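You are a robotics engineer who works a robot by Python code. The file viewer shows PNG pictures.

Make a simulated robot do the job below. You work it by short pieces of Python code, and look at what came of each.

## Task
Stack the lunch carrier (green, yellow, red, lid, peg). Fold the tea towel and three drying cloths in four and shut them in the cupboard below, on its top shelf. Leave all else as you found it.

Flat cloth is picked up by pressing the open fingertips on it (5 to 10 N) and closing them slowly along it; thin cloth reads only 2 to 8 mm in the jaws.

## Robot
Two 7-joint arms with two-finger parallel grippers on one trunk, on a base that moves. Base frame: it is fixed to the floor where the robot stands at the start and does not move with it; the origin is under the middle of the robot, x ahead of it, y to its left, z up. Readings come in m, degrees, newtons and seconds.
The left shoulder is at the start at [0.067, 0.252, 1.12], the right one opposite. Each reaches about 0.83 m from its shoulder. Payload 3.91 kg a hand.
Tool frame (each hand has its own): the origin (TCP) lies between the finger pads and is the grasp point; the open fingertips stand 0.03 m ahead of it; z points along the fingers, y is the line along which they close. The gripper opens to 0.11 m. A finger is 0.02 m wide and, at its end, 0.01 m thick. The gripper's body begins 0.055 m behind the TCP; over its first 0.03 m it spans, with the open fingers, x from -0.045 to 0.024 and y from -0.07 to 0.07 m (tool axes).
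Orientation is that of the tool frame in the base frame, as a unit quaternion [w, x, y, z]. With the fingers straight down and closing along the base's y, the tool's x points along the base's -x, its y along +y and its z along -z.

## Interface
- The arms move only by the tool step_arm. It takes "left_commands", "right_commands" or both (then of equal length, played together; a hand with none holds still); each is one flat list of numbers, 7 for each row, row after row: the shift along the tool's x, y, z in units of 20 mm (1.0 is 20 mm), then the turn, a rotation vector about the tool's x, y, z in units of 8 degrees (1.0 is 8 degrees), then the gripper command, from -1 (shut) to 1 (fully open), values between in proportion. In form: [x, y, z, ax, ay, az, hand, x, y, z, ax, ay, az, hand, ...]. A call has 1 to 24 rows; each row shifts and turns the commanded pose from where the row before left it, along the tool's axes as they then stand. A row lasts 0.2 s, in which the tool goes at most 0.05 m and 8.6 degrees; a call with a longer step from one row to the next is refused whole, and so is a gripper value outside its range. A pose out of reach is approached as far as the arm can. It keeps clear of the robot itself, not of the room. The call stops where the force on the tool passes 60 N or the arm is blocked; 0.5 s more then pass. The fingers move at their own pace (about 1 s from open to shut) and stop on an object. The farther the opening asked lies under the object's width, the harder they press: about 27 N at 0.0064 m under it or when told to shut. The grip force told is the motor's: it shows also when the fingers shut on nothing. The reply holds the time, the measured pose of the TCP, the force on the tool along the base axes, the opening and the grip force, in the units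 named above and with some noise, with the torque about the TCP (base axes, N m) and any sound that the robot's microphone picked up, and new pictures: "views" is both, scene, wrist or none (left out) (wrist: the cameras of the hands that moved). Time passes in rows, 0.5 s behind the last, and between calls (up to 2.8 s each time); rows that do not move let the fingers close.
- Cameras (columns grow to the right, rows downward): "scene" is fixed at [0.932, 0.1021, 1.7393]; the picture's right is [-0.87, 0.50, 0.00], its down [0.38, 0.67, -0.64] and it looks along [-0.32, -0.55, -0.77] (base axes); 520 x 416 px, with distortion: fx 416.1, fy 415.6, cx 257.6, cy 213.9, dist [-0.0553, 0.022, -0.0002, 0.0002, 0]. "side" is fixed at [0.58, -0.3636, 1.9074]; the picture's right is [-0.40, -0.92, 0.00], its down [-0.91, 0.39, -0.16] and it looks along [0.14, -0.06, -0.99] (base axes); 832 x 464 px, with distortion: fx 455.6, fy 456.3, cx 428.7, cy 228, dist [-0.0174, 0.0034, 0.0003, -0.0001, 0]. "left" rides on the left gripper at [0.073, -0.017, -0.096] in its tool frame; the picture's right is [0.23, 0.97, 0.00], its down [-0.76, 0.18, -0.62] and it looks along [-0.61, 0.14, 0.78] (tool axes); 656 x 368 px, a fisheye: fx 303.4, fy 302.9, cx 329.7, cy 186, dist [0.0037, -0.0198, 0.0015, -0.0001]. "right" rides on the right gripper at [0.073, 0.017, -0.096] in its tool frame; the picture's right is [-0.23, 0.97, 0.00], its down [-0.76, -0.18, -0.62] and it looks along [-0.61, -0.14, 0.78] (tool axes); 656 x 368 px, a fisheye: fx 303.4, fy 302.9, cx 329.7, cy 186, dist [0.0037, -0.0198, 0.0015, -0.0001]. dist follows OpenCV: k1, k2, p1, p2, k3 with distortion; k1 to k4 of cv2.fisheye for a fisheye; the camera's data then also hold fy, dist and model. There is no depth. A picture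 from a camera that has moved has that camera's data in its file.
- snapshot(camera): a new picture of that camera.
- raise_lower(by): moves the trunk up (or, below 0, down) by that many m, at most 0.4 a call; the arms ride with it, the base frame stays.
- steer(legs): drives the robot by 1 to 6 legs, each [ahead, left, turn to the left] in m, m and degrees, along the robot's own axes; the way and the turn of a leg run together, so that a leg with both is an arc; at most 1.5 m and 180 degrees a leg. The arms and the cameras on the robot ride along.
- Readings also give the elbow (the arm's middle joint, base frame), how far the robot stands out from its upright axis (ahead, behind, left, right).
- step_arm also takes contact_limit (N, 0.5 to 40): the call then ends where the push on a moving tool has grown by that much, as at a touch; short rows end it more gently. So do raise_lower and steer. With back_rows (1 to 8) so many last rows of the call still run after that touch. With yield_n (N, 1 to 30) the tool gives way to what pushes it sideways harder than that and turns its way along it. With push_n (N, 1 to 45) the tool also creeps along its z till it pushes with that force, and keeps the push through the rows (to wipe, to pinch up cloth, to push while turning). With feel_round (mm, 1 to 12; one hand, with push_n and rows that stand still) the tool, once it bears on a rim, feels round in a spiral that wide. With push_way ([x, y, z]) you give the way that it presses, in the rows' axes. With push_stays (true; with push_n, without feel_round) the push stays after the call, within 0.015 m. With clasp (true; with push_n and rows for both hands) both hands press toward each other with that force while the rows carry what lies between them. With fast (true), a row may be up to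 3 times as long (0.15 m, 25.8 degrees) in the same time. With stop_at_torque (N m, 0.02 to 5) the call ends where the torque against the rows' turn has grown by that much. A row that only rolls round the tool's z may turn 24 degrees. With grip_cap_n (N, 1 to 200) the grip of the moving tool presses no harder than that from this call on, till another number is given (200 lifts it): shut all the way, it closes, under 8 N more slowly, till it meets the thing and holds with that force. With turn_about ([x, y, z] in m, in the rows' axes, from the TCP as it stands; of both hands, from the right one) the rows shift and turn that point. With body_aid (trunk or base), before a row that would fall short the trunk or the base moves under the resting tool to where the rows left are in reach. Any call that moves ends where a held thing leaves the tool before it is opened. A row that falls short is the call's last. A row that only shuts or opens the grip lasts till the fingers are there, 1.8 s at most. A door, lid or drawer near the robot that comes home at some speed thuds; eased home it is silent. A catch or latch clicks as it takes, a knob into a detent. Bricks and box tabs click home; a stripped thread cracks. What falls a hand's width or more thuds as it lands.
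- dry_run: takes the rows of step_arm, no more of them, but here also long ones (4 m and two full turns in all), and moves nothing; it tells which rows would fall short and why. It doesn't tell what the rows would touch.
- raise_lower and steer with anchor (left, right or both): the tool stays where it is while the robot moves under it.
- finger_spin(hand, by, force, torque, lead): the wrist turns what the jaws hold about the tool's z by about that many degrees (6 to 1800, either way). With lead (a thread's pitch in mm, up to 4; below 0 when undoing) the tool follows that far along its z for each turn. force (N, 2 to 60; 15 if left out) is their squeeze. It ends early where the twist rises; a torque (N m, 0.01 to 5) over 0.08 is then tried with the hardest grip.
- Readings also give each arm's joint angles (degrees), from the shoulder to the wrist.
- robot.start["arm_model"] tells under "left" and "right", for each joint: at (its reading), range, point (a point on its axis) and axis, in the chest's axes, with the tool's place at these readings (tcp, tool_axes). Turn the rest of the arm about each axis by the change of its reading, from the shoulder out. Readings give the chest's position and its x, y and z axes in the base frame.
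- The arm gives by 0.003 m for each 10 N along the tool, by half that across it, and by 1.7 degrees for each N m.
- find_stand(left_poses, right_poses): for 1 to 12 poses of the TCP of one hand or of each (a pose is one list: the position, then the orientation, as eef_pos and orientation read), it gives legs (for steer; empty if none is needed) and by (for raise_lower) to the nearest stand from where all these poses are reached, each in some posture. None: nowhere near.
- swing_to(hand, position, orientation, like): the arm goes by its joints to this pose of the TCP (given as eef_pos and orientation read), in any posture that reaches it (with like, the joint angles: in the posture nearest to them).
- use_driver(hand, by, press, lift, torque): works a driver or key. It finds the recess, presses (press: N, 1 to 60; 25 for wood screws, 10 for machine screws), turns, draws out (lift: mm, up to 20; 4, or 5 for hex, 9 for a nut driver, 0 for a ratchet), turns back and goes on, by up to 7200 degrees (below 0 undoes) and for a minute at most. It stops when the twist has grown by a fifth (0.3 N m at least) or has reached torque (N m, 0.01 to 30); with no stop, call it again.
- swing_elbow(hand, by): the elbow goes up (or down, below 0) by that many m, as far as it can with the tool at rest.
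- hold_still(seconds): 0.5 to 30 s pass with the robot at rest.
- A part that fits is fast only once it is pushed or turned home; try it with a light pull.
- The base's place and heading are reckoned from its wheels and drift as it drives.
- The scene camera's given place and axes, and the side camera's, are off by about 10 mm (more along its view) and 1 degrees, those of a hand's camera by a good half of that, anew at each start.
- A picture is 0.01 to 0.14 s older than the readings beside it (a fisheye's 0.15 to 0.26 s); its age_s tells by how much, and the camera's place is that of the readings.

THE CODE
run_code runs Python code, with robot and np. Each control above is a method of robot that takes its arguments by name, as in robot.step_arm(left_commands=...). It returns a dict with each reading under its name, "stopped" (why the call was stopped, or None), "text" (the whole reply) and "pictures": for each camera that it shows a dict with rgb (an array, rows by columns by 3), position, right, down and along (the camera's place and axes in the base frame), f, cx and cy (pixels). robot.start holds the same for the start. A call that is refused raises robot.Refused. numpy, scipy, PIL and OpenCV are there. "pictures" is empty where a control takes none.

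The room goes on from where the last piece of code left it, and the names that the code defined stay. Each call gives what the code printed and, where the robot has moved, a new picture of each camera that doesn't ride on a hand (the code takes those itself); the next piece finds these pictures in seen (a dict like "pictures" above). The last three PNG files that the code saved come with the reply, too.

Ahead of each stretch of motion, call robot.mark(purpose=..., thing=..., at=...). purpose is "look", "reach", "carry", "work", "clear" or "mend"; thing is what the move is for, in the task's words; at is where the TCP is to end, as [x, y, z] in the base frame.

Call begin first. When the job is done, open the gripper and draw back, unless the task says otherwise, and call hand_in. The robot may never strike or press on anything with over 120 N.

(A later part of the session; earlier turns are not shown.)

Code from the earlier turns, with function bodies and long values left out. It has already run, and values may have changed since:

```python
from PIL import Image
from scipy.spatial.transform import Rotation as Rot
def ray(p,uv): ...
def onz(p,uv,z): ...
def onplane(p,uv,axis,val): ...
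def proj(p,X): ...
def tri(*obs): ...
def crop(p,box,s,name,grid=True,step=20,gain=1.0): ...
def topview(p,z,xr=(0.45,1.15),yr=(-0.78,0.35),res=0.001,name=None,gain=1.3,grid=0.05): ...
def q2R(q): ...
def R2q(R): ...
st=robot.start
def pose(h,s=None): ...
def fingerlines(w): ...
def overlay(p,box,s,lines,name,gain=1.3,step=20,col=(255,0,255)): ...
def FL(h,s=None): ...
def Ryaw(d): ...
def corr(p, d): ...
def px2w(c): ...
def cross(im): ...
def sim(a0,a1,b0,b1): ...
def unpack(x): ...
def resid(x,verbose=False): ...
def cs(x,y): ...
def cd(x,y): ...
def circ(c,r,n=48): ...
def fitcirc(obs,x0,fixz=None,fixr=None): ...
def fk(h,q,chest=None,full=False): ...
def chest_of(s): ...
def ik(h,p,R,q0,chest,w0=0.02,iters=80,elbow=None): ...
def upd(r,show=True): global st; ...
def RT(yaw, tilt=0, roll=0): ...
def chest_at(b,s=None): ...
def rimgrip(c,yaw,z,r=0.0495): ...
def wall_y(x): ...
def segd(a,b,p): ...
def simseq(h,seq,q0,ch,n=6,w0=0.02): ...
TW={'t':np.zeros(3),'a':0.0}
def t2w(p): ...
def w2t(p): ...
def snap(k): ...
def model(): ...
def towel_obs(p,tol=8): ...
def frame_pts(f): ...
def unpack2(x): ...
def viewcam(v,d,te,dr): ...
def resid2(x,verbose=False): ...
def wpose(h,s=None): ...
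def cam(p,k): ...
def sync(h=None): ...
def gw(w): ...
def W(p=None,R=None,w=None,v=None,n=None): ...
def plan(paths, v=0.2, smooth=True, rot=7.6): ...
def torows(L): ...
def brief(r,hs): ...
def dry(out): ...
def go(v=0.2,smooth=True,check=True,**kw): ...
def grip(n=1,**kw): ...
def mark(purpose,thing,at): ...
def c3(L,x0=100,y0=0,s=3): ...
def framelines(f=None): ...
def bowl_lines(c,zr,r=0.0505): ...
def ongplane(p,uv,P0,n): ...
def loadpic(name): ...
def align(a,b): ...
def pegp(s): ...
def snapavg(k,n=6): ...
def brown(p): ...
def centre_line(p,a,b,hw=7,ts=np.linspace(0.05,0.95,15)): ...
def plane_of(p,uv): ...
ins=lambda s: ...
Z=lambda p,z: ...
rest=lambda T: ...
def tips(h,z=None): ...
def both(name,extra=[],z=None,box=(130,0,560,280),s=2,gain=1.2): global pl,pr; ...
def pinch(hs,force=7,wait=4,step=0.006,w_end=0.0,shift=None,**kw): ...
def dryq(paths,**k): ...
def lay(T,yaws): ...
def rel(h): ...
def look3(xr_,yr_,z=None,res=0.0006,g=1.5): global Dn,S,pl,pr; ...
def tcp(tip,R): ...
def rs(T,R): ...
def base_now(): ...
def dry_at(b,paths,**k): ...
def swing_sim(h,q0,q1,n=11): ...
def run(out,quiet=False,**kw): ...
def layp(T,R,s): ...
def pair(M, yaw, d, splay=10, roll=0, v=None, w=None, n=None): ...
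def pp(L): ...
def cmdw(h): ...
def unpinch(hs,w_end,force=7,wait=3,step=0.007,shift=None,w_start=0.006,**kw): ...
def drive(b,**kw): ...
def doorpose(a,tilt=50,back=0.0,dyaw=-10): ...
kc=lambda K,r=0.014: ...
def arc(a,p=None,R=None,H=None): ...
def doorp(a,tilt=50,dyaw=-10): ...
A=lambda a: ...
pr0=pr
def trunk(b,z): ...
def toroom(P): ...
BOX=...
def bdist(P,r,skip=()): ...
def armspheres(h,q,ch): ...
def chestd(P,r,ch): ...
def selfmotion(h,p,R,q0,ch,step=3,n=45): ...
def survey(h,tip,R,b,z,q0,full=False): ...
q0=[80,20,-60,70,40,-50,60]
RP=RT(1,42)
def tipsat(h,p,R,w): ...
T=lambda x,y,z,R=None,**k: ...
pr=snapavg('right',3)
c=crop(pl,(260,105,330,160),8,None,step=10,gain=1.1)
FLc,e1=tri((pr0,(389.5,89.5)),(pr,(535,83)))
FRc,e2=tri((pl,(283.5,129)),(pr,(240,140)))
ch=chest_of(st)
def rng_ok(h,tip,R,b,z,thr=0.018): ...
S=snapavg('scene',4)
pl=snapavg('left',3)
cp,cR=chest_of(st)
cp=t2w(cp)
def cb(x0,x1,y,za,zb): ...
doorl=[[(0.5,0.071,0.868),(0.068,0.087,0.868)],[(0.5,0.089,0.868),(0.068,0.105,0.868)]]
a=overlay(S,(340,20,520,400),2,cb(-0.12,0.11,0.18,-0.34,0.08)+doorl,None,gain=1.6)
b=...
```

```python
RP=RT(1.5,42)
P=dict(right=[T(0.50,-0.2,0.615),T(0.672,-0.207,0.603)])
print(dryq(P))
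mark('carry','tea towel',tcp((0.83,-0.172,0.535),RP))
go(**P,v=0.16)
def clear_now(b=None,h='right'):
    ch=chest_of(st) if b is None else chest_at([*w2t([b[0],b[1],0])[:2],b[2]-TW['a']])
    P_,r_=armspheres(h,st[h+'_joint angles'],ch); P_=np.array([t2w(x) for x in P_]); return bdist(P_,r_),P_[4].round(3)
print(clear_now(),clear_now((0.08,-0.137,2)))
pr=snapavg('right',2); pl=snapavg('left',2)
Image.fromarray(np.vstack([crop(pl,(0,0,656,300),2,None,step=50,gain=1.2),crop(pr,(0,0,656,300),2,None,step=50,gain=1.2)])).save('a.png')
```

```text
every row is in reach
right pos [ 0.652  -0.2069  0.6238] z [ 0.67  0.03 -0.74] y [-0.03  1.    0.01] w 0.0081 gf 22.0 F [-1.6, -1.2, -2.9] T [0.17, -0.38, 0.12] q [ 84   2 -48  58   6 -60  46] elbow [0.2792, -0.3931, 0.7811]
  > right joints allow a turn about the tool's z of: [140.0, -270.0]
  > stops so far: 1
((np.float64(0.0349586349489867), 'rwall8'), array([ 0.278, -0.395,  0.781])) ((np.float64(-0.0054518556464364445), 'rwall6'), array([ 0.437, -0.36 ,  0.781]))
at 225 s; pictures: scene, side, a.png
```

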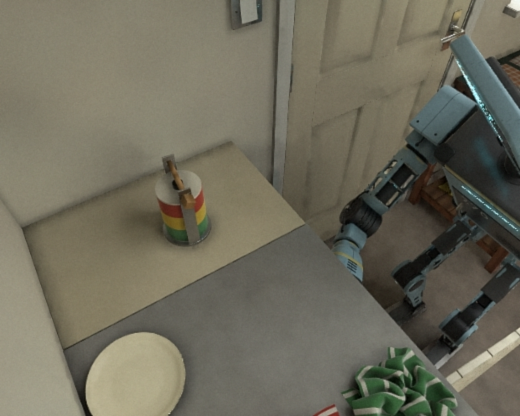

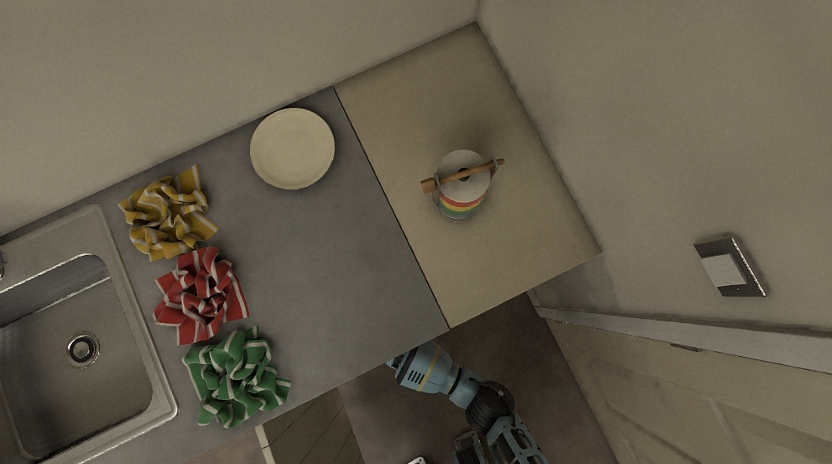

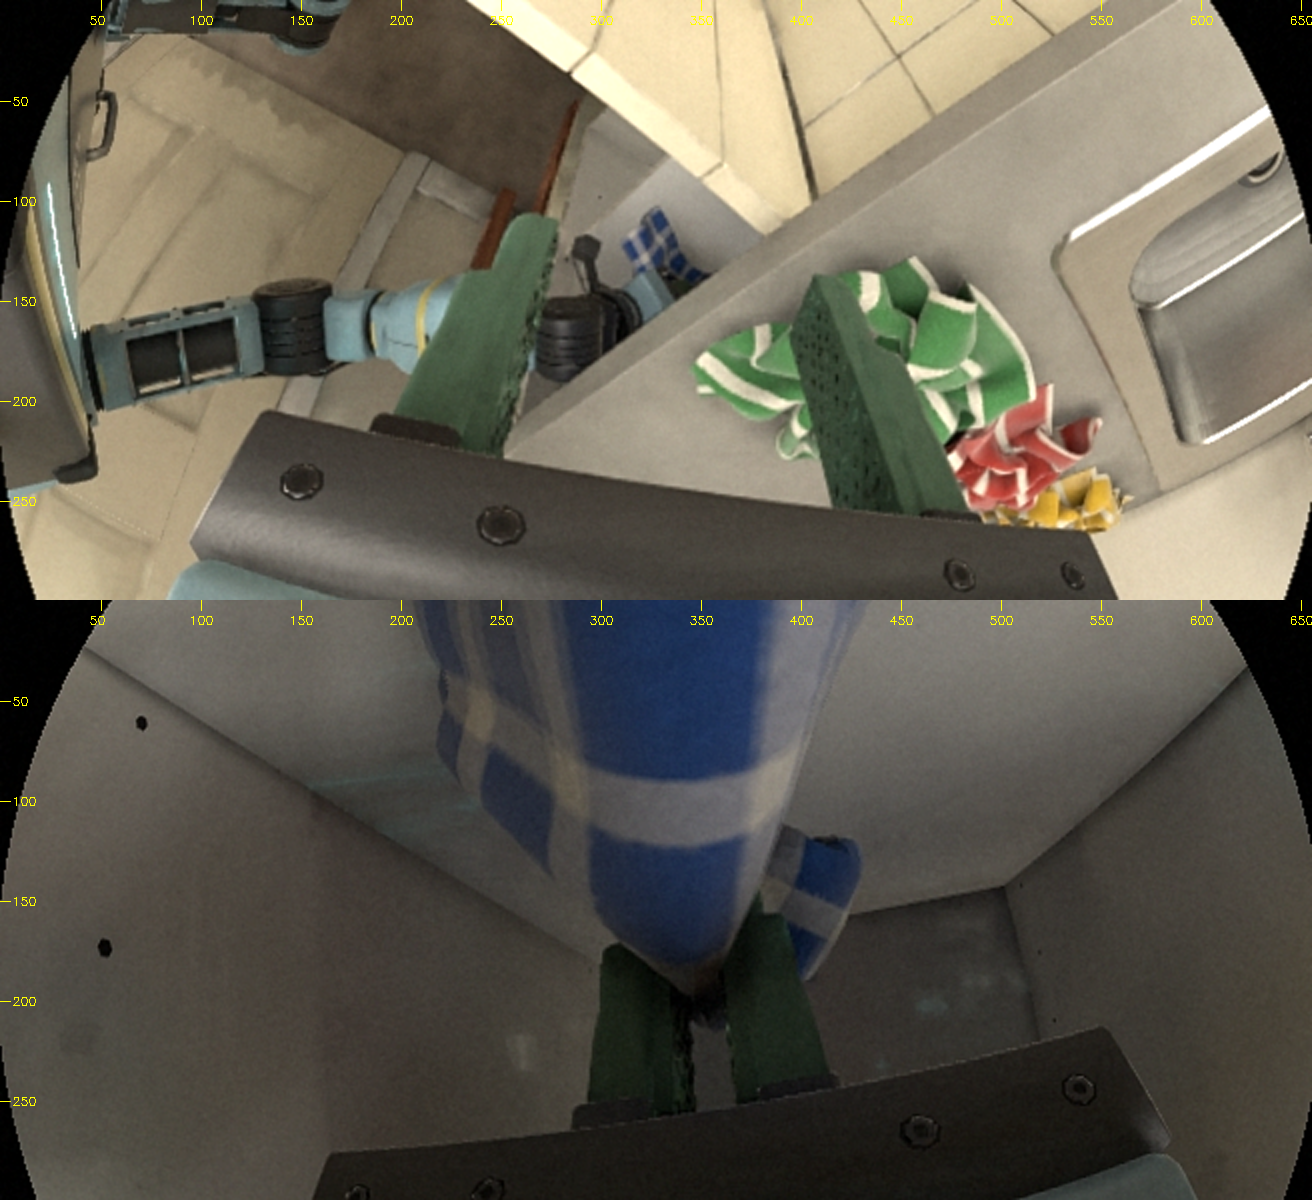

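```python
r=robot.swing_elbow(hand='right',by=-0.03); upd(r,False); sync('right'); brief(r,['right'])
print(clear_now(),clear_now((0.0,-0.155,2)),clear_now((0.08,-0.137,2)))
```

```text
right pos [ 0.6516 -0.2071  0.6238] z [ 0.67  0.02 -0.74] y [-0.03  1.    0.01] w 0.0081 gf 22.4 F [-1.5, -1.4, -2.8] T [0.18, -0.37, 0.13] q [ 79  -3 -35  58  -2 -60  37] elbow [0.263, -0.3699, 0.7649]
  > stops so far: 1
((np.float64(0.043124046224431556), 'counter8'), array([ 0.261, -0.371,  0.765])) ((np.float64(0.016676289475880166), 'rwall7'), array([ 0.34 , -0.354,  0.765])) ((np.float64(0.009138227691620447), 'rwall6'), array([ 0.42 , -0.336,  0.765]))
at 226 s; pictures: scene, side
```

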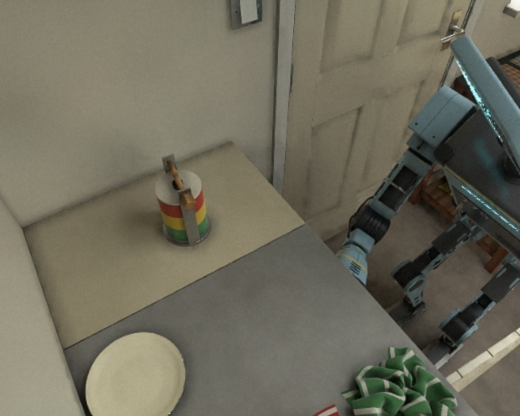

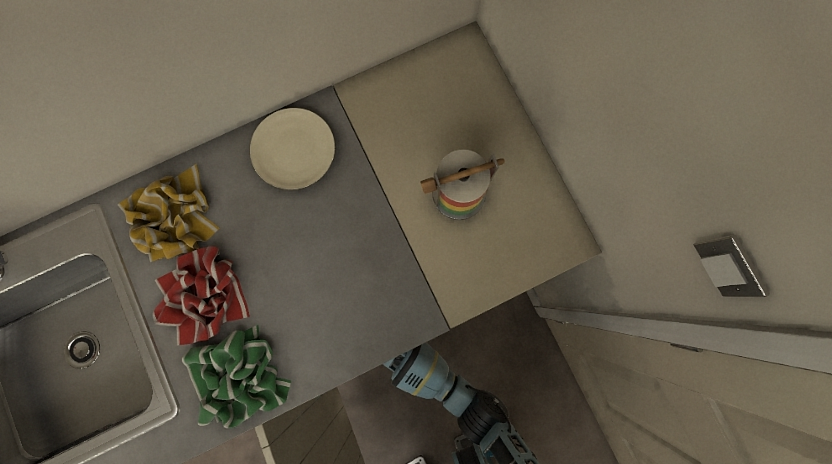

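```python
def sim_clear(h,seq,ch,q=None,show=True):
    q=np.array(st[h+'_joint angles'] if q is None else q,float); p0,R0=fk(h,q,ch)
    for p,R in seq:
        rv=Rot.from_matrix(R@R0.T).as_rotvec(); best=(9,'')
        for t in np.linspace(0,1,7)[1:]:
            q,ep,er,pts=ik(h,p0+(p-p0)*t,Rot.from_rotvec(rv*t).as_matrix()@R0,q,ch,w0=0.0,iters=25)
            P_,r_=armspheres(h,q,ch); best=min(best,bdist(P_[1:],r_[1:]))
        p0,R0=p,R
        if show: print('   ',p.round(3),'min %.3f %s'%best,'end %.3f %s'%bdist(P_[1:],r_[1:]),'chest %.3f'%chestd(P_,r_,ch),np.round(q).astype(int),'err %.3f'%ep)
    return q
for b in [(0.075,-0.13,2.5),(0.07,-0.128,2.5),(0.07,-0.128,4)]:
    print(b,[clear_now(tuple(np.array(base_now())+(np.array(b)-base_now())*t))[0][0].round(3) for t in (0.25,0.5,0.75,1)])
    ch=chest_at(b); print(fk('right',st['right_joint angles'],ch)[0])
    sim_clear('right',[(tcp((0.833,-0.172,0.565),RT(0,42)),RT(0,42)),(tcp((0.833,-0.175,0.535),RT(0,42)),RT(0,42))],ch)
```

```text
(0.075, -0.13, 2.5) [np.float64(0.029), np.float64(0.023), np.float64(0.022), np.float64(0.02)]
[ 0.8052 -0.1578  0.6258]
    [ 0.813 -0.172  0.587] min 0.020 rwall5 end 0.020 rwall5 chest 0.036 [ 80  -4 -35  48  -5 -53  40] err 0.000
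    [ 0.813 -0.175  0.557] min 0.020 rwall5 end 0.023 rwall5 chest 0.033 [ 80  -6 -35  40  -6 -47  42] err 0.000
(0.07, -0.128, 2.5) [np.float64(0.03), np.float64(0.025), np.float64(0.025), np.float64(0.023)]
[ 0.8002 -0.1558  0.6258]
    [ 0.813 -0.172  0.587] min 0.022 rwall5 end 0.022 rwall5 chest 0.035 [ 81  -5 -35  46  -5 -52  40] err 0.000
    [ 0.813 -0.175  0.557] min 0.022 rwall5 end 0.026 rwall5 chest 0.033 [ 82  -6 -35  38  -6 -45  42] err 0.000
(0.07, -0.128, 4) [np.float64(0.033), np.float64(0.03), np.float64(0.032), np.float64(0.033)]
[ 0.8007 -0.1367  0.6258]
    [ 0.813 -0.172  0.587] min 0.020 rwall5 end 0.020 rwall5 chest 0.039 [ 79  -2 -34  50  -5 -53  40] err 0.000
    [ 0.813 -0.175  0.557] min 0.020 rwall5 end 0.023 rwall5 chest 0.037 [ 80  -4 -35  42  -6 -47  42] err 0.000
at 226 s; pictures: none, as the robot has not moved
```

```python
r=drive((0.07,-0.131,2.5)); brief(r,['right']); print(clear_now())
pr=snapavg('right',2); pl=snapavg('left',2)
Image.fromarray(np.vstack([crop(pl,(0,0,656,300),2,None,step=50,gain=1.2),crop(pr,(0,0,656,300),2,None,step=50,gain=1.8)])).save('a.png')
```

```text
stopped stopped in leg 1: the robot was blocked (left upper arm on something outside, left, 0.88 m up); the commanded pose is now the measured one base [ 0.0232 -0.1429  1.8303]
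  > the left upper arm leant on something, up to 86 N
  > hardest press of base, trunk or arm so far: 82 N
  > stops so far: 2
  > stopped in leg 1: the robot was blocked (left upper arm on something outside, left, 0.88 m up); the commanded pose is now the measured one
right pos [ 0.7498 -0.179   0.6263] z [ 0.67  0.02 -0.74] y [-0.03  1.    0.  ] w 0.0081 gf 22.4 F [-1.5, -1.3, -3.4] T [0.18, -0.41, 0.13] q [ 79  -3 -35  57  -3 -60  37] elbow [0.364, -0.34, 0.766]
  > the left upper arm leant on something, up to 86 N
  > hardest press of base, trunk or arm so far: 82 N
  > stops so far: 2
  > stopped in leg 1: the robot was blocked (left upper arm on something outside, left, 0.88 m up); the commanded pose is now the measured one
((np.float64(0.01891969535703128), 'rwall7'), array([ 0.36 , -0.344,  0.767]))
at 233 s; hardest press of base, trunk or arm so far: 82 N; pictures: scene, side, a.png
```

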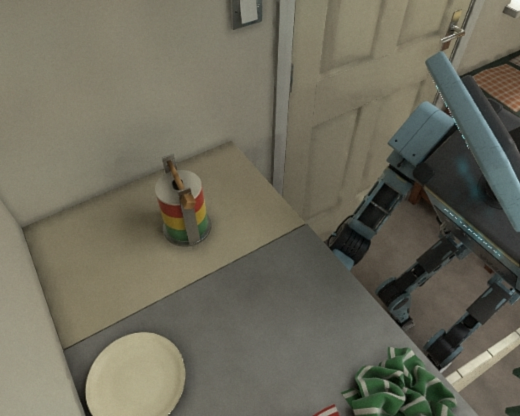

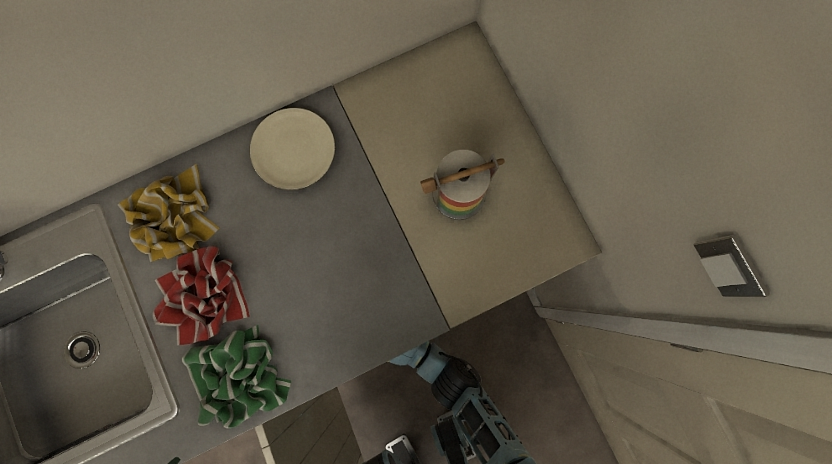

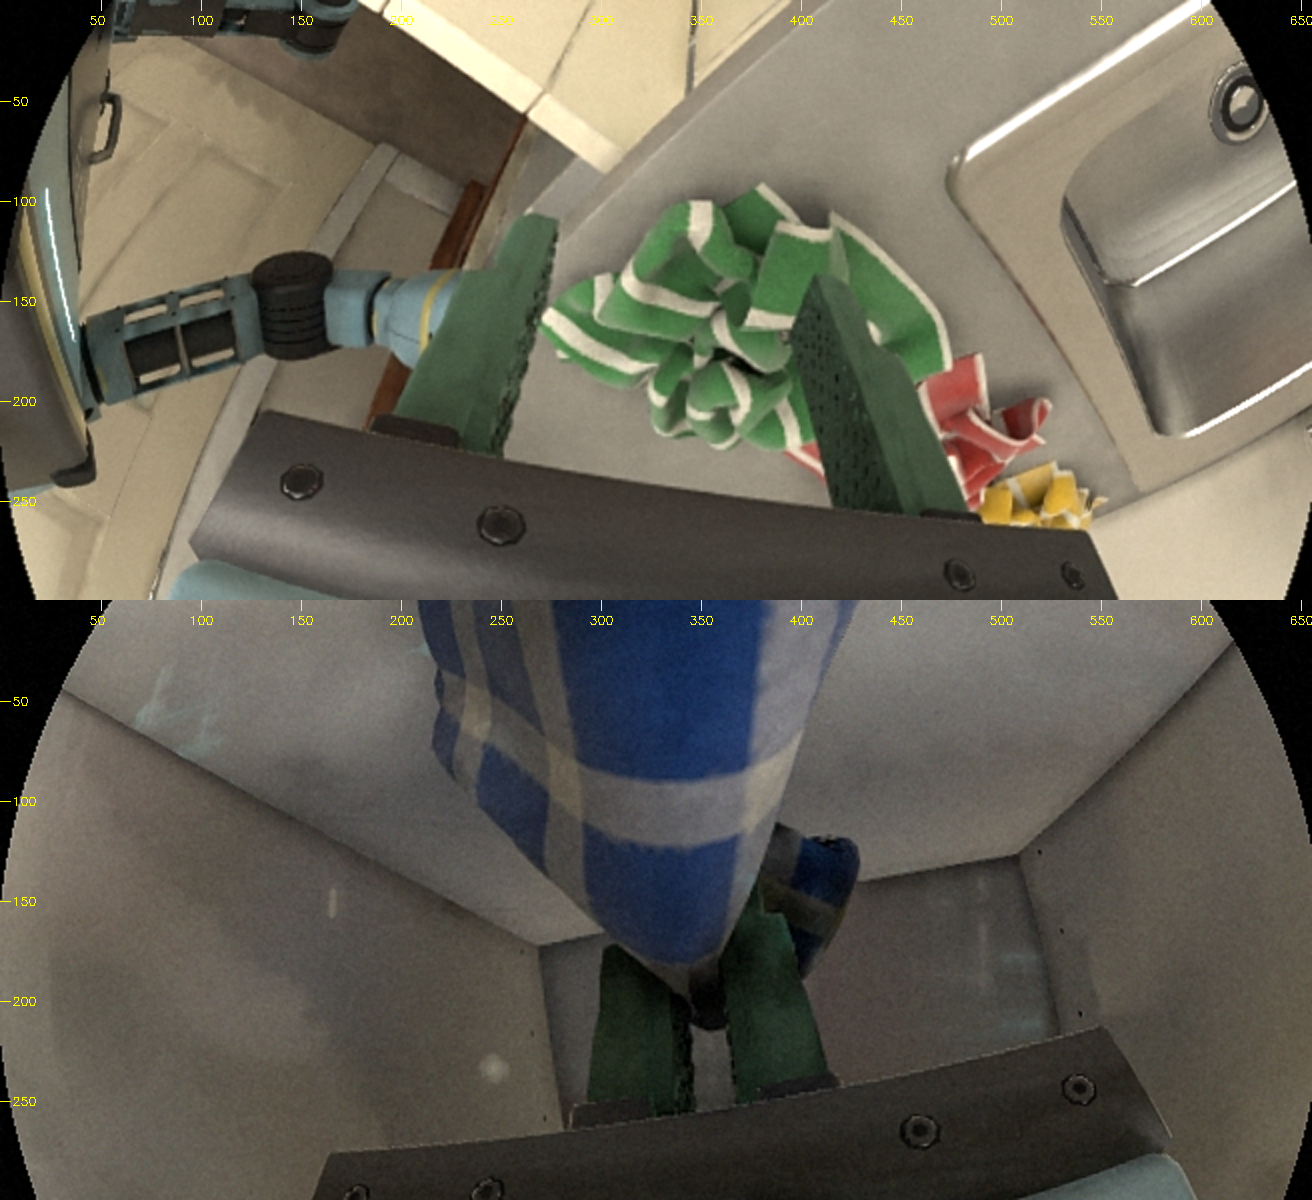

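```python
print(st['left_joint angles'],st['left_elbow'],st['chest position'])
ch=chest_of(st); RP=RT(1,42)
for x in (0.775,0.785,0.795):
    print(x,dryq(dict(right=[T(x,-0.18,0.57),T(x,-0.18,0.533)])))
    sim_clear('right',[(tcp((x,-0.18,0.57),RP),RP),(tcp((x,-0.18,0.535),RP),RP)],ch)
# is the odometry still right? shelf corners in the right camera
pr=snapavg('right',4)
SH=[(0.5555,0.066,0.523),(1.073,0.082,0.523),(1.085,-0.32,0.523),(0.568,-0.338,0.523)]
overlay(pr,(0,0,656,300),2,[[SH[i],SH[(i+1)%4]] for i in range(4)],'a.png',gain=1.8,step=50)
S=snapavg('scene',3); Dn=snapavg('side',3)
Image.fromarray(np.hstack([overlay(S,(420,300,520,416),4,doorl,None,gain=1.4),overlay(Dn,(220,348,400,464),4,doorl,None,gain=1.4)])).save('b.png')
```

```text
[154.2, 62.2, -80.7, 108.2, -61.7, 103.0, 172.1] [0.2481, 0.403, 1.0811] [0.0918, -0.1382, 1.0041]
0.775 every row is in reach
    [ 0.755 -0.18   0.592] min 0.021 rwall6 end 0.022 rwall6 chest 0.035 [ 80  -5 -36  49  -4 -54  39] err 0.000
    [ 0.755 -0.18   0.557] min 0.023 rwall6 end 0.027 rwall6 chest 0.031 [ 81  -7 -36  39  -6 -46  42] err 0.000
0.785 every row is in reach
    [ 0.765 -0.18   0.592] min 0.021 rwall6 end 0.024 rwall6 chest 0.033 [ 82  -6 -35  44  -4 -51  39] err 0.000
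    [ 0.765 -0.18   0.557] min 0.024 rwall6 end 0.030 rwall6 chest 0.029 [ 84  -8 -36  32  -6 -43  42] err 0.000
0.795 every row is in reach
    [ 0.775 -0.18   0.592] min 0.021 rwall6 end 0.026 rwall6 chest 0.031 [ 85  -7 -35  38  -4 -48  39] err 0.000
    [ 0.775 -0.18   0.557] min 0.027 rwall6 end 0.036 rwall6 chest 0.024 [ 88 -11 -36  22  -5 -37  42] err 0.000
at 233 s; hardest press of base, trunk or arm so far: 82 N; pictures: scene, side, a.png, b.png
```

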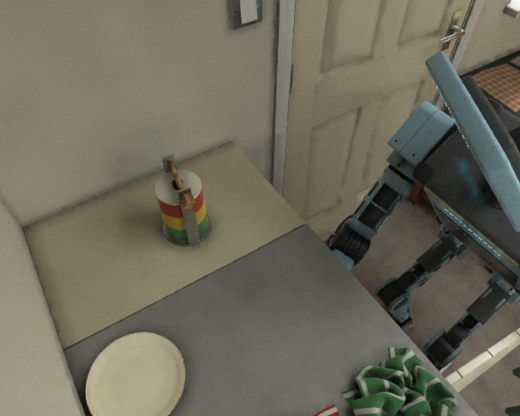

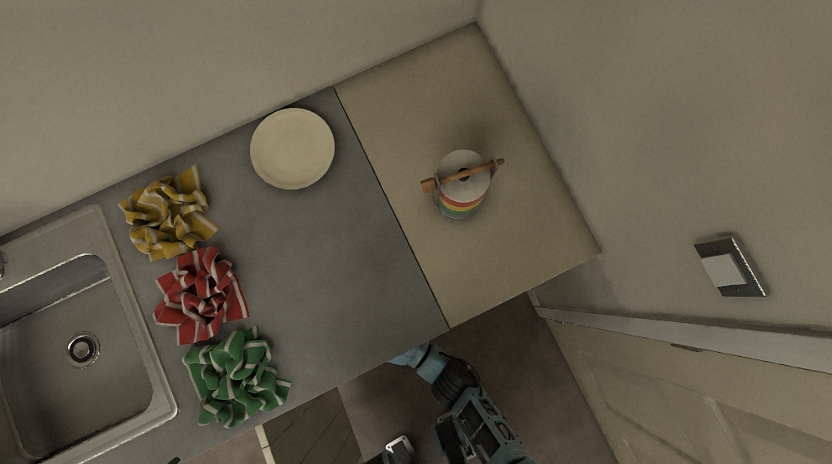

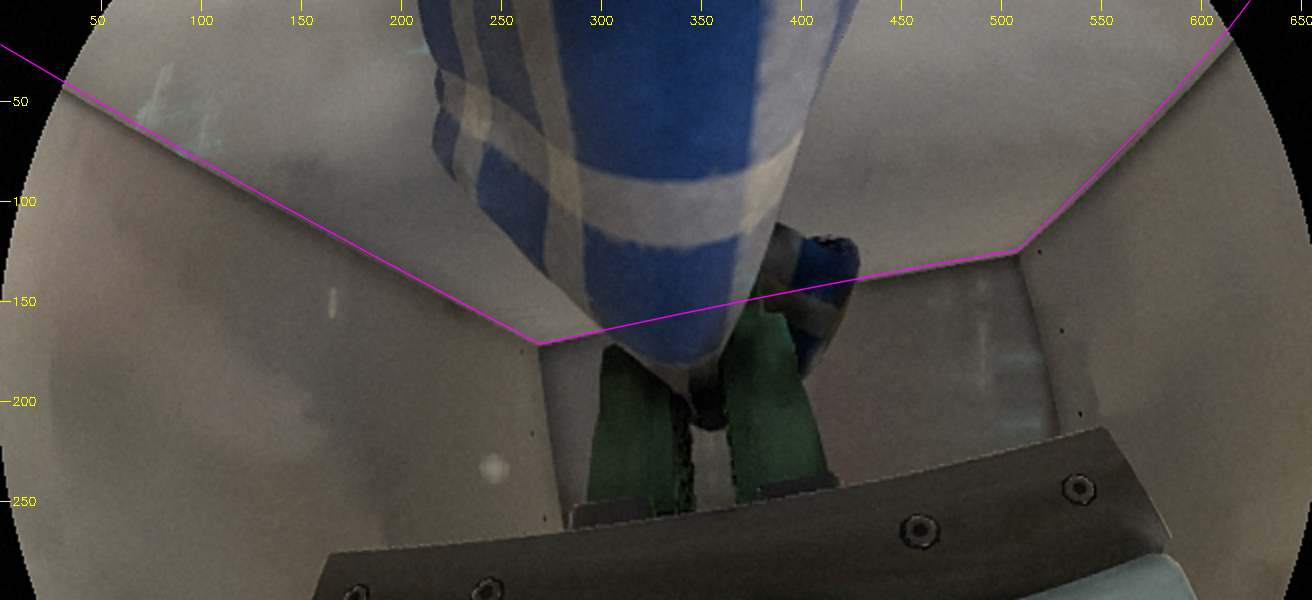

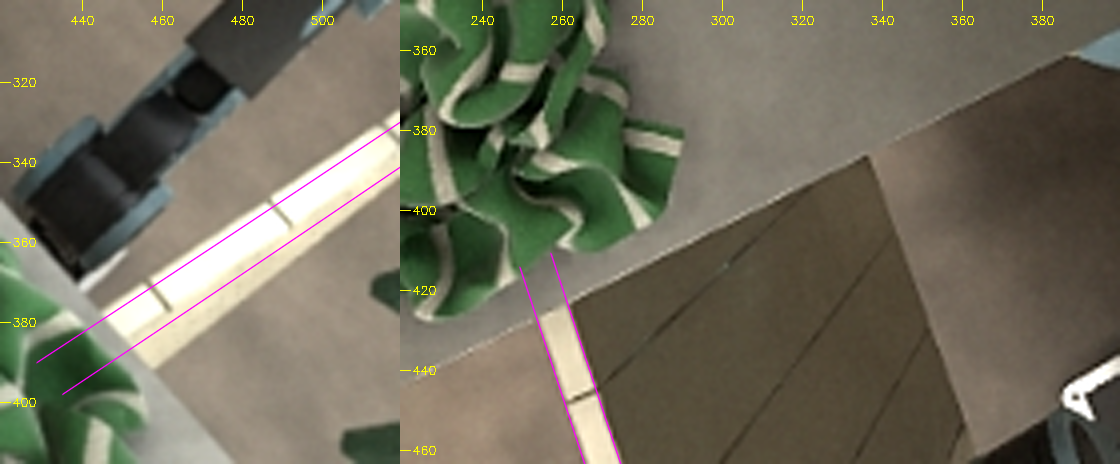

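```python
mark('carry','tea towel',tcp((0.78,-0.18,0.54),RP))
go(right=[T(0.778,-0.18,0.575,v=0.06),T(0.78,-0.18,0.546,v=0.05)],smooth=False)
p1=snap('right')
PW=[float(x) for x in RP.T@np.array([0,0,-1.])]
r=unpinch(['right'],0.096,force=7,wait=4,step=0.008,w_start=0.008,push_way=PW)
p2=snapavg('right',3)
Image.fromarray(np.vstack([crop(p1,(0,0,656,300),2,None,step=50,gain=1.8),crop(p2,(0,0,656,300),2,None,step=50,gain=1.8)])).save('a.png')
```

```text
right pos [ 0.7624 -0.1789  0.5653] z [ 0.67  0.01 -0.74] y [-0.02  1.   -0.  ] w 0.0083 gf 22.1 F [-2.0, -1.3, -1.0] T [0.15, -0.43, 0.12] q [ 83  -8 -35  36  -6 -46  41] elbow [0.3742, -0.3148, 0.785]
  > right joints allow a turn about the tool's z of: [140.0, -250.0]
  > the left upper arm leant on something, up to 54 N
  > hardest press of base, trunk or arm so far: 82 N
  > stops so far: 2
right pos [ 0.7639 -0.1777  0.5576] z [ 0.68  0.01 -0.74] y [-0.02  1.   -0.01] w 0.0953 gf 0.0 F [-0.8, 0.1, 6.6] T [-0.08, -0.56, 0.18] q [ 84  -9 -36  32  -8 -43  42] elbow [0.376, -0.308, 0.79]
  > left_mean force: [0.24, -0.43, -0.01]
  > right_mean force: [-1.88, -0.4, 5.27]
  > right joints allow a turn about the tool's z of: [140.0, -240.0]
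  > the left upper arm leant on something, up to 59 N
  > hardest press of base, trunk or arm so far: 82 N
  > stops so far: 2
at 241 s; hardest press of base, trunk or arm so far: 82 N; pictures: scene, side, a.png
```

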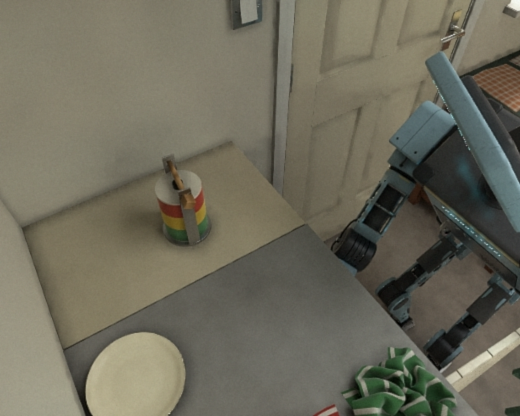

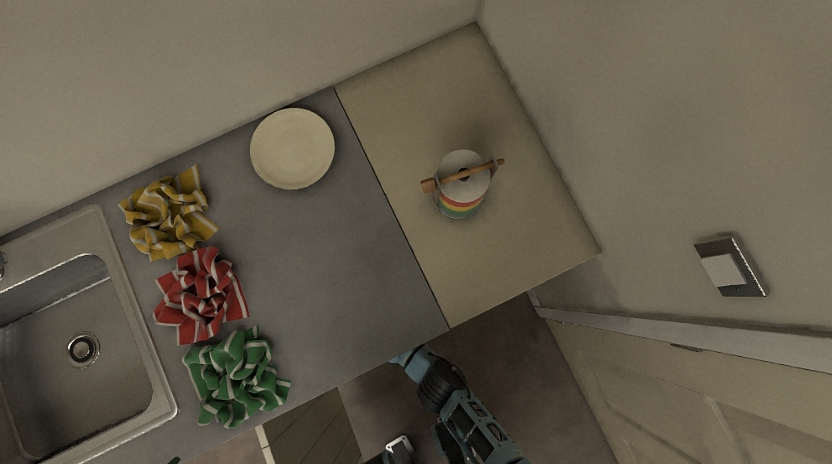

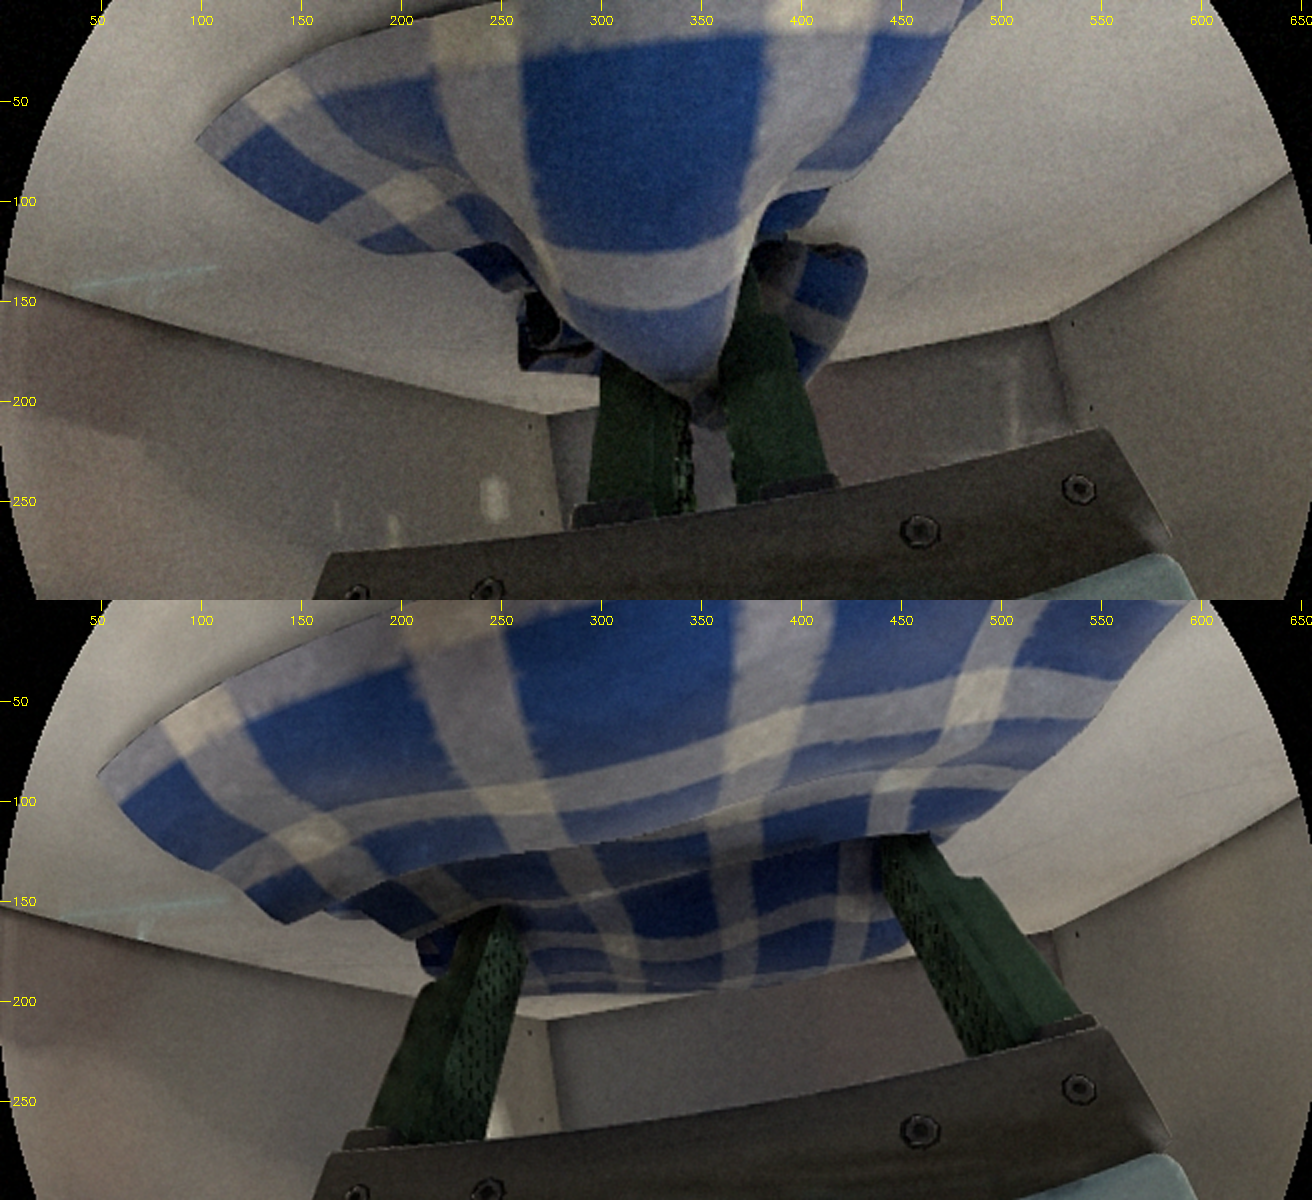

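```python
mark('mend','cupboard door',wpose('right')[0]+[0,0,0.03])
r=robot.raise_lower(by=0.03); upd(r,False); sync(); brief(r,['left','right']); print(st['chest position'],base_now())
print(clear_now())
p2=snapavg('right',3); crop(p2,(0,0,656,300),2,'a.png',step=50,gain=1.8);
```

```text
left pos [0.46   0.1682 1.0812] z [ 0.12 -0.22 -0.97] y [ 0.87  0.5  -0.01] w 0.0608 gf 0.1 F [0.3, -0.3, 0.2] T [0.04, 0.06, 0.02] q [148  61 -76 107 -63 105 173] elbow [0.2521, 0.3999, 1.1029]
right pos [ 0.7634 -0.1782  0.5793] z [ 0.67  0.01 -0.74] y [-0.02  1.   -0.  ] w 0.0958 gf 0.1 F [-1.6, -1.2, -2.6] T [0.13, -0.39, 0.11] q [ 82 -13 -19  27 -18 -39  36] elbow [0.3701, -0.291, 0.8261]
  > the left upper arm leant on something, up to 59 N
  > hardest press of base, trunk or arm so far: 82 N
  > stops so far: 2
[0.09, -0.1366, 1.0327] [ 0.0232 -0.1429  1.8303]
((np.float64(0.03000423022240211), 'counter6'), array([ 0.369, -0.293,  0.826]))
at 242 s; hardest press of base, trunk or arm so far: 82 N; pictures: scene, side, a.png
```

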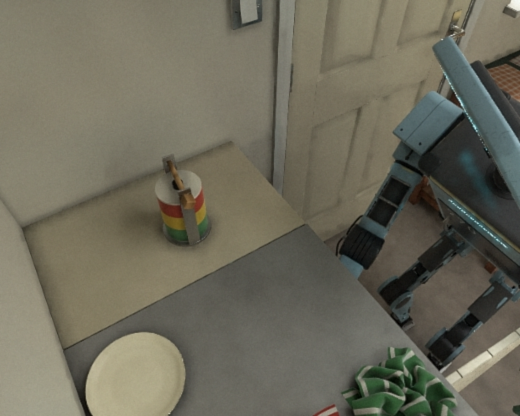

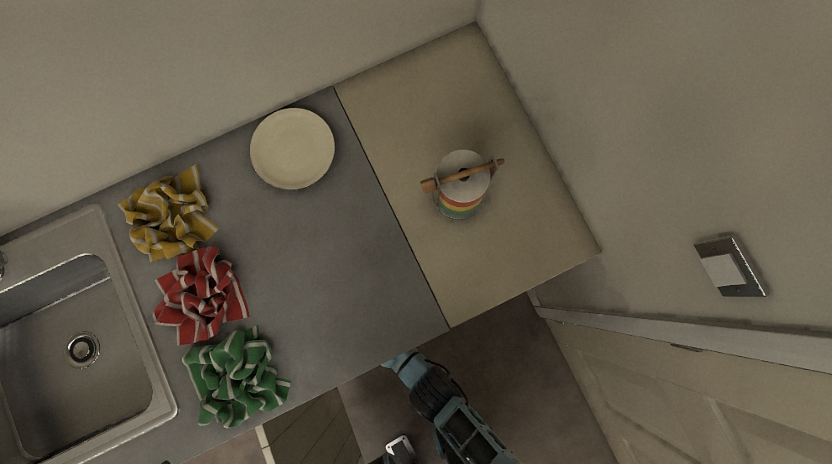

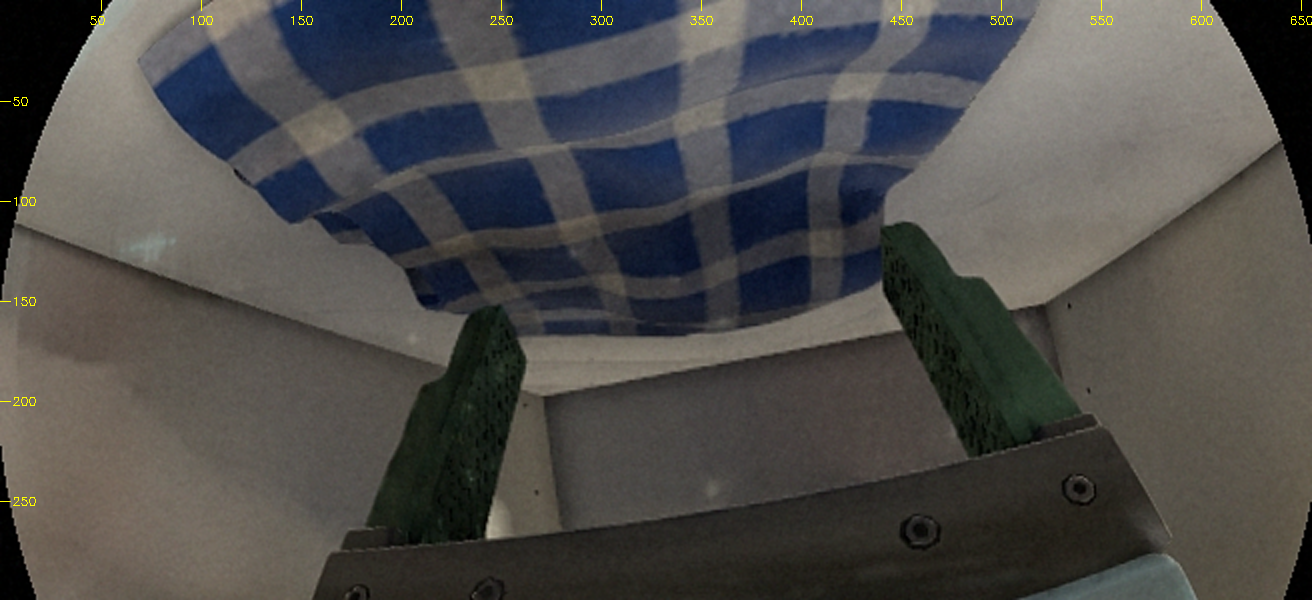

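```python
r=robot.hold_still(seconds=0.5); upd(r)
p2=snapavg('right',4)
topview(p2,0.532,(0.62,0.98),(-0.34,0.0),0.0005,'a.png',gain=2.0);
```

```text
clock: 242.9
left_eef_pos: [0.459, 0.1701, 1.0794]
left_orientation: [0.108, 0.495, 0.86, -0.067]
left_ft_force: [0.4, -0.5, 0.3]
left_mean force: [0.18, -0.62, 0.28]
left_torque: [0.07, 0.06, 0.02]
left_gripper_width: 0.0608
left_finger_force: 0.2
left_joint angles: [148.5, 61.2, -75.7, 107.2, -63.4, 104.7, 172.6]
left_elbow: [0.251, 0.4, 1.1029]
right_eef_pos: [0.7646, -0.1747, 0.5818]
right_orientation: [0.358, -0.012, 0.934, 0.002]
right_ft_force: [-1.6, -1.2, -2.8]
right_mean force: [-1.61, -1.21, -2.77]
right_torque: [0.13, -0.39, 0.11]
right_gripper_width: 0.0958
right_finger_force: 0.0
right_joint angles: [82.3, -13.4, -19.4, 27.1, -18.4, -38.8, 36.1]
right_elbow: [0.3701, -0.291, 0.8261]
trunk travel left (down, up): [-0.281, 0.234]
robot x, y, heading: [0.0237, -0.142, 2.0]
stands out: [0.77, 0.32, 0.6, 0.32]
chest position: [0.0899, -0.1366, 1.0328]
chest axes: [[0.8227, 0.0334, -0.5675], [-0.0405, 0.9992, 0.0], [0.567, 0.023, 0.8234]]
hardest press of base, trunk or arm so far: 82 N
stops so far: 2
at 243 s; hardest press of base, trunk or arm so far: 82 N; pictures: scene, side, a.png
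```

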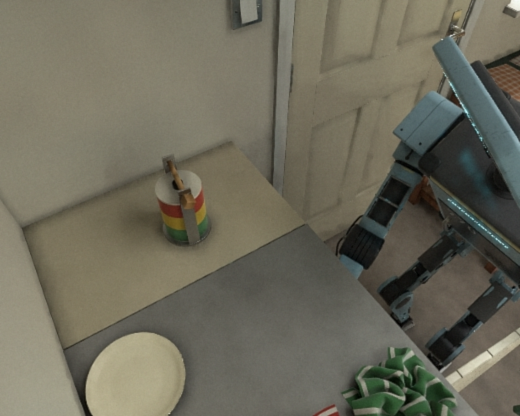

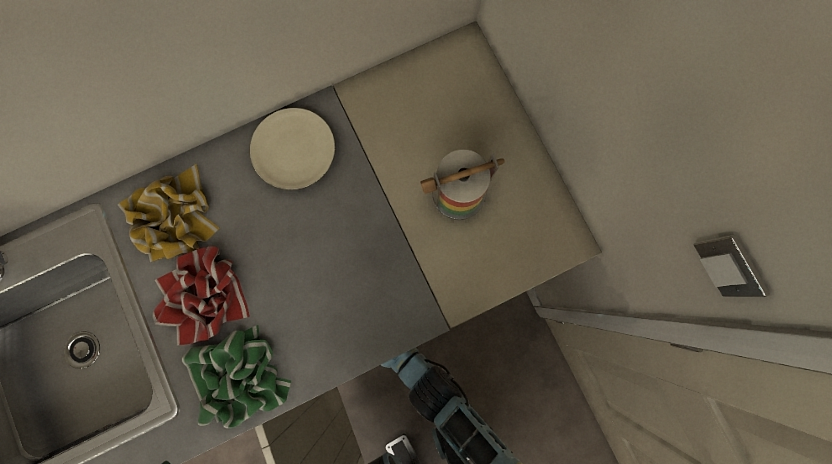

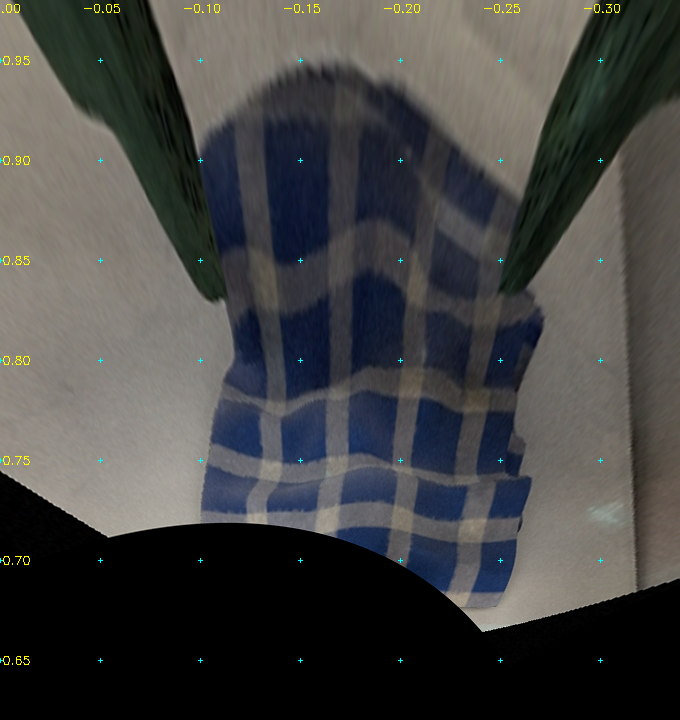

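```python
ch=chest_of(st)
seq=[(0.70,-0.18,0.562),(0.70,-0.18,0.536),(0.755,-0.183,0.536),(0.74,-0.183,0.57),(0.60,-0.17,0.62),(0.47,-0.17,0.66)]
print(dryq(dict(right=[T(*s) for s in seq])))
sim_clear('right',[(tcp(s,RP),RP) for s in seq],ch)
for b in [(0.10,-0.15,8),(0.13,-0.15,8),(0.12,-0.17,14),(0.15,-0.17,14)]:
    print(b,'|',rng_ok('right',(0.785,-0.02,0.535),RT(8,42),b,1.033),'|',rng_ok('right',(0.785,-0.02,0.59),RT(8,42),b,1.033))
for b in [(-0.02,-0.16,6),(0.0,-0.16,6),(0.02,-0.16,6)]:
    print('FL',b,'|',rng_ok('right',(0.645,-0.035,0.535),RT(8,42),b,1.033),'| FR',rng_ok('right',(0.645,-0.215,0.535),RT(2,42),b,1.033))
```

```text
every row is in reach
    [ 0.68  -0.18   0.584] min 0.043 rwall6 end 0.058 rwall7 chest 0.015 [ 59  -9 -22  67 -19 -56  30] err 0.000
    [ 0.68  -0.18   0.558] min 0.042 shelf11 end 0.042 shelf11 chest 0.015 [ 60  -9 -22  62 -20 -51  33] err 0.000
    [ 0.735 -0.183  0.558] min 0.041 rwall6 end 0.041 rwall6 chest 0.022 [ 73 -11 -20  41 -19 -42  35] err 0.000
    [ 0.72  -0.183  0.592] min 0.041 rwall6 end 0.044 rwall7 chest 0.021 [ 67 -10 -20  57 -17 -52  30] err 0.000
    [ 0.58  -0.17   0.642] min 0.034 counter9 end 0.034 counter9 chest -0.003 [ 44  -9 -27  98 -23 -73  28] err 0.000
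    [ 0.45  -0.17   0.682] min 0.038 counter9 end 0.108 counter9 chest -0.012 [ 27  -7 -38 123 -33 -84  27] err 0.000
(0.1, -0.15, 8) | best 0.018 counter3 j3 -23..-23 j2 -22..-22 j4 25 elbow [ 0.42 -0.22  0.82]..[ 0.42 -0.22  0.82] | best 0.024 lwall12 j3 -47..-24 j2 -12..-19 j4 46 elbow [ 0.43 -0.27  0.8 ]..[ 0.4  -0.24  0.79]
(0.13, -0.15, 8) | best 0.024 lwall12 j3 -58..-32 j2 -10..-17 j4 42 elbow [ 0.46 -0.27  0.79]..[ 0.42 -0.24  0.78] | best 0.024 lwall12 j3 -51..-33 j2 -8..-16 j4 57 elbow [ 0.45 -0.29  0.78]..[ 0.42 -0.25  0.77]
(0.12, -0.17, 14) | best 0.024 lwall12 j3 -53..-22 j2 -6..-17 j4 46 elbow [ 0.46 -0.28  0.78]..[ 0.42 -0.24  0.77] | best 0.024 lwall12 j3 -44..-23 j2 -6..-16 j4 59 elbow [ 0.45 -0.29  0.77]..[ 0.41 -0.25  0.76]
(0.15, -0.17, 14) | best 0.024 lwall12 j3 -44..-30 j2 -8..-13 j4 55 elbow [ 0.46 -0.28  0.76]..[ 0.43 -0.26  0.75] | best 0.024 lwall12 j3 -41..-29 j2 -7..-14 j4 67 elbow [ 0.46 -0.29  0.75]..[ 0.43 -0.26  0.75]
FL (-0.02, -0.16, 6) | best 0.030 lwall12 j3 -145..-34 j2 -19..-19 j4 34 elbow [ 0.35 -0.24  0.89]..[ 0.28 -0.25  0.8 ] | FR best 0.042 rwall13 j3 -82..-10 j2 19..-10 j4 71 elbow [ 0.34 -0.46  0.81]..[ 0.21 -0.32  0.72]
FL (0.0, -0.16, 6) | best 0.034 lwall12 j3 -140..-39 j2 -17..-17 j4 43 elbow [ 0.38 -0.26  0.9 ]..[ 0.29 -0.27  0.78] | FR best 0.042 rwall13 j3 -74..-14 j2 20..-7 j4 76 elbow [ 0.34 -0.47  0.79]..[ 0.21 -0.34  0.71]
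FL (0.02, -0.16, 6) | best 0.034 lwall12 j3 -114..-43 j2 -8..-14 j4 51 elbow [ 0.4  -0.3   0.86]..[ 0.3  -0.28  0.76] | FR best 0.042 rwall13 j3 -66..-16 j2 20..-6 j4 81 elbow [ 0.33 -0.47  0.77]..[ 0.22 -0.34  0.7 ]
at 243 s; hardest press of base, trunk or arm so far: 82 N; pictures: scene, side
```

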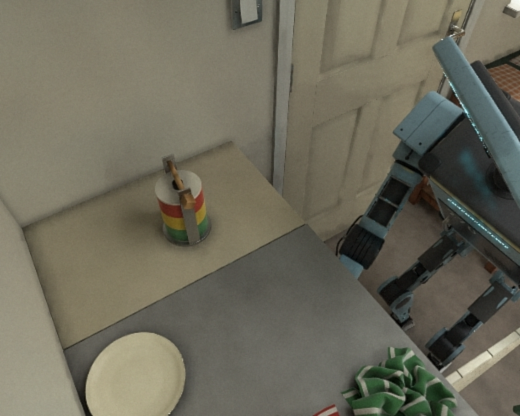

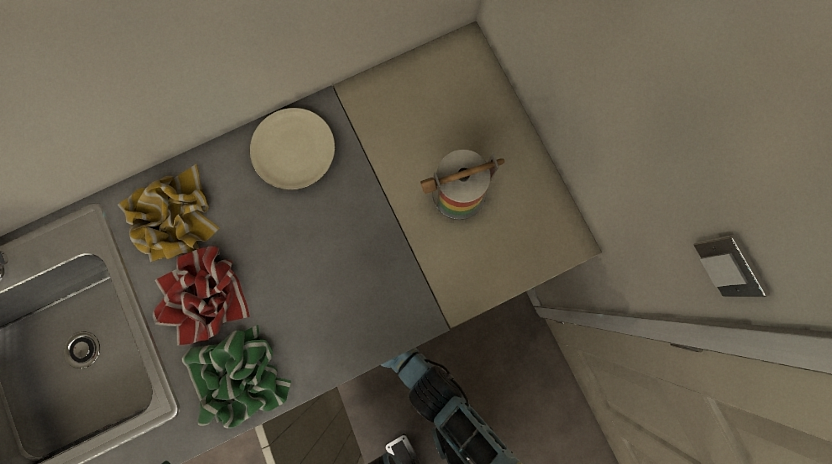

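```python
mark('work','tea towel',tcp((0.755,-0.183,0.535),RP))
go(right=[T(0.745,-0.18,0.568,v=0.1),T(0.703,-0.18,0.563,v=0.1),T(0.70,-0.18,0.538,v=0.06)])
p1=snap('right')
p,R=cmdw('right')
r=go(right=[W(n=3),W(p+[0.054,-0.003,0],v=0.04)],smooth=False,push_n=4,push_way=PW)
p2=snapavg('right',3)
Image.fromarray(np.vstack([crop(p1,(0,0,656,300),2,None,step=50,gain=1.8),crop(p2,(0,0,656,300),2,None,step=50,gain=1.8)])).save('a.png')
```

```text
right pos [ 0.6775 -0.1818  0.5634] z [ 0.67  0.01 -0.75] y [-0.01  1.    0.  ] w 0.0958 gf 0.0 F [-1.6, -1.5, -2.8] T [0.17, -0.4, 0.14] q [ 59 -10 -22  64 -20 -53  32] elbow [0.275, -0.3141, 0.737]
  > right joints allow a turn about the tool's z of: [30.0, -290.0]
  > hardest press of base, trunk or arm so far: 82 N
  > stops so far: 2
right pos [ 0.7329 -0.1841  0.5568] z [ 0.67  0.01 -0.74] y [-0.02  1.   -0.01] w 0.0958 gf 0.0 F [-3.1, -1.2, 3.8] T [-0.17, -0.46, 0.06] q [ 72 -12 -19  40 -20 -42  35] elbow [0.3349, -0.3022, 0.7831]
  > right joints allow a turn about the tool's z of: [60.0, -270.0]
  > hardest press of base, trunk or arm so far: 82 N
  > stops so far: 2
at 249 s; hardest press of base, trunk or arm so far: 82 N; pictures: scene, side, a.png
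```

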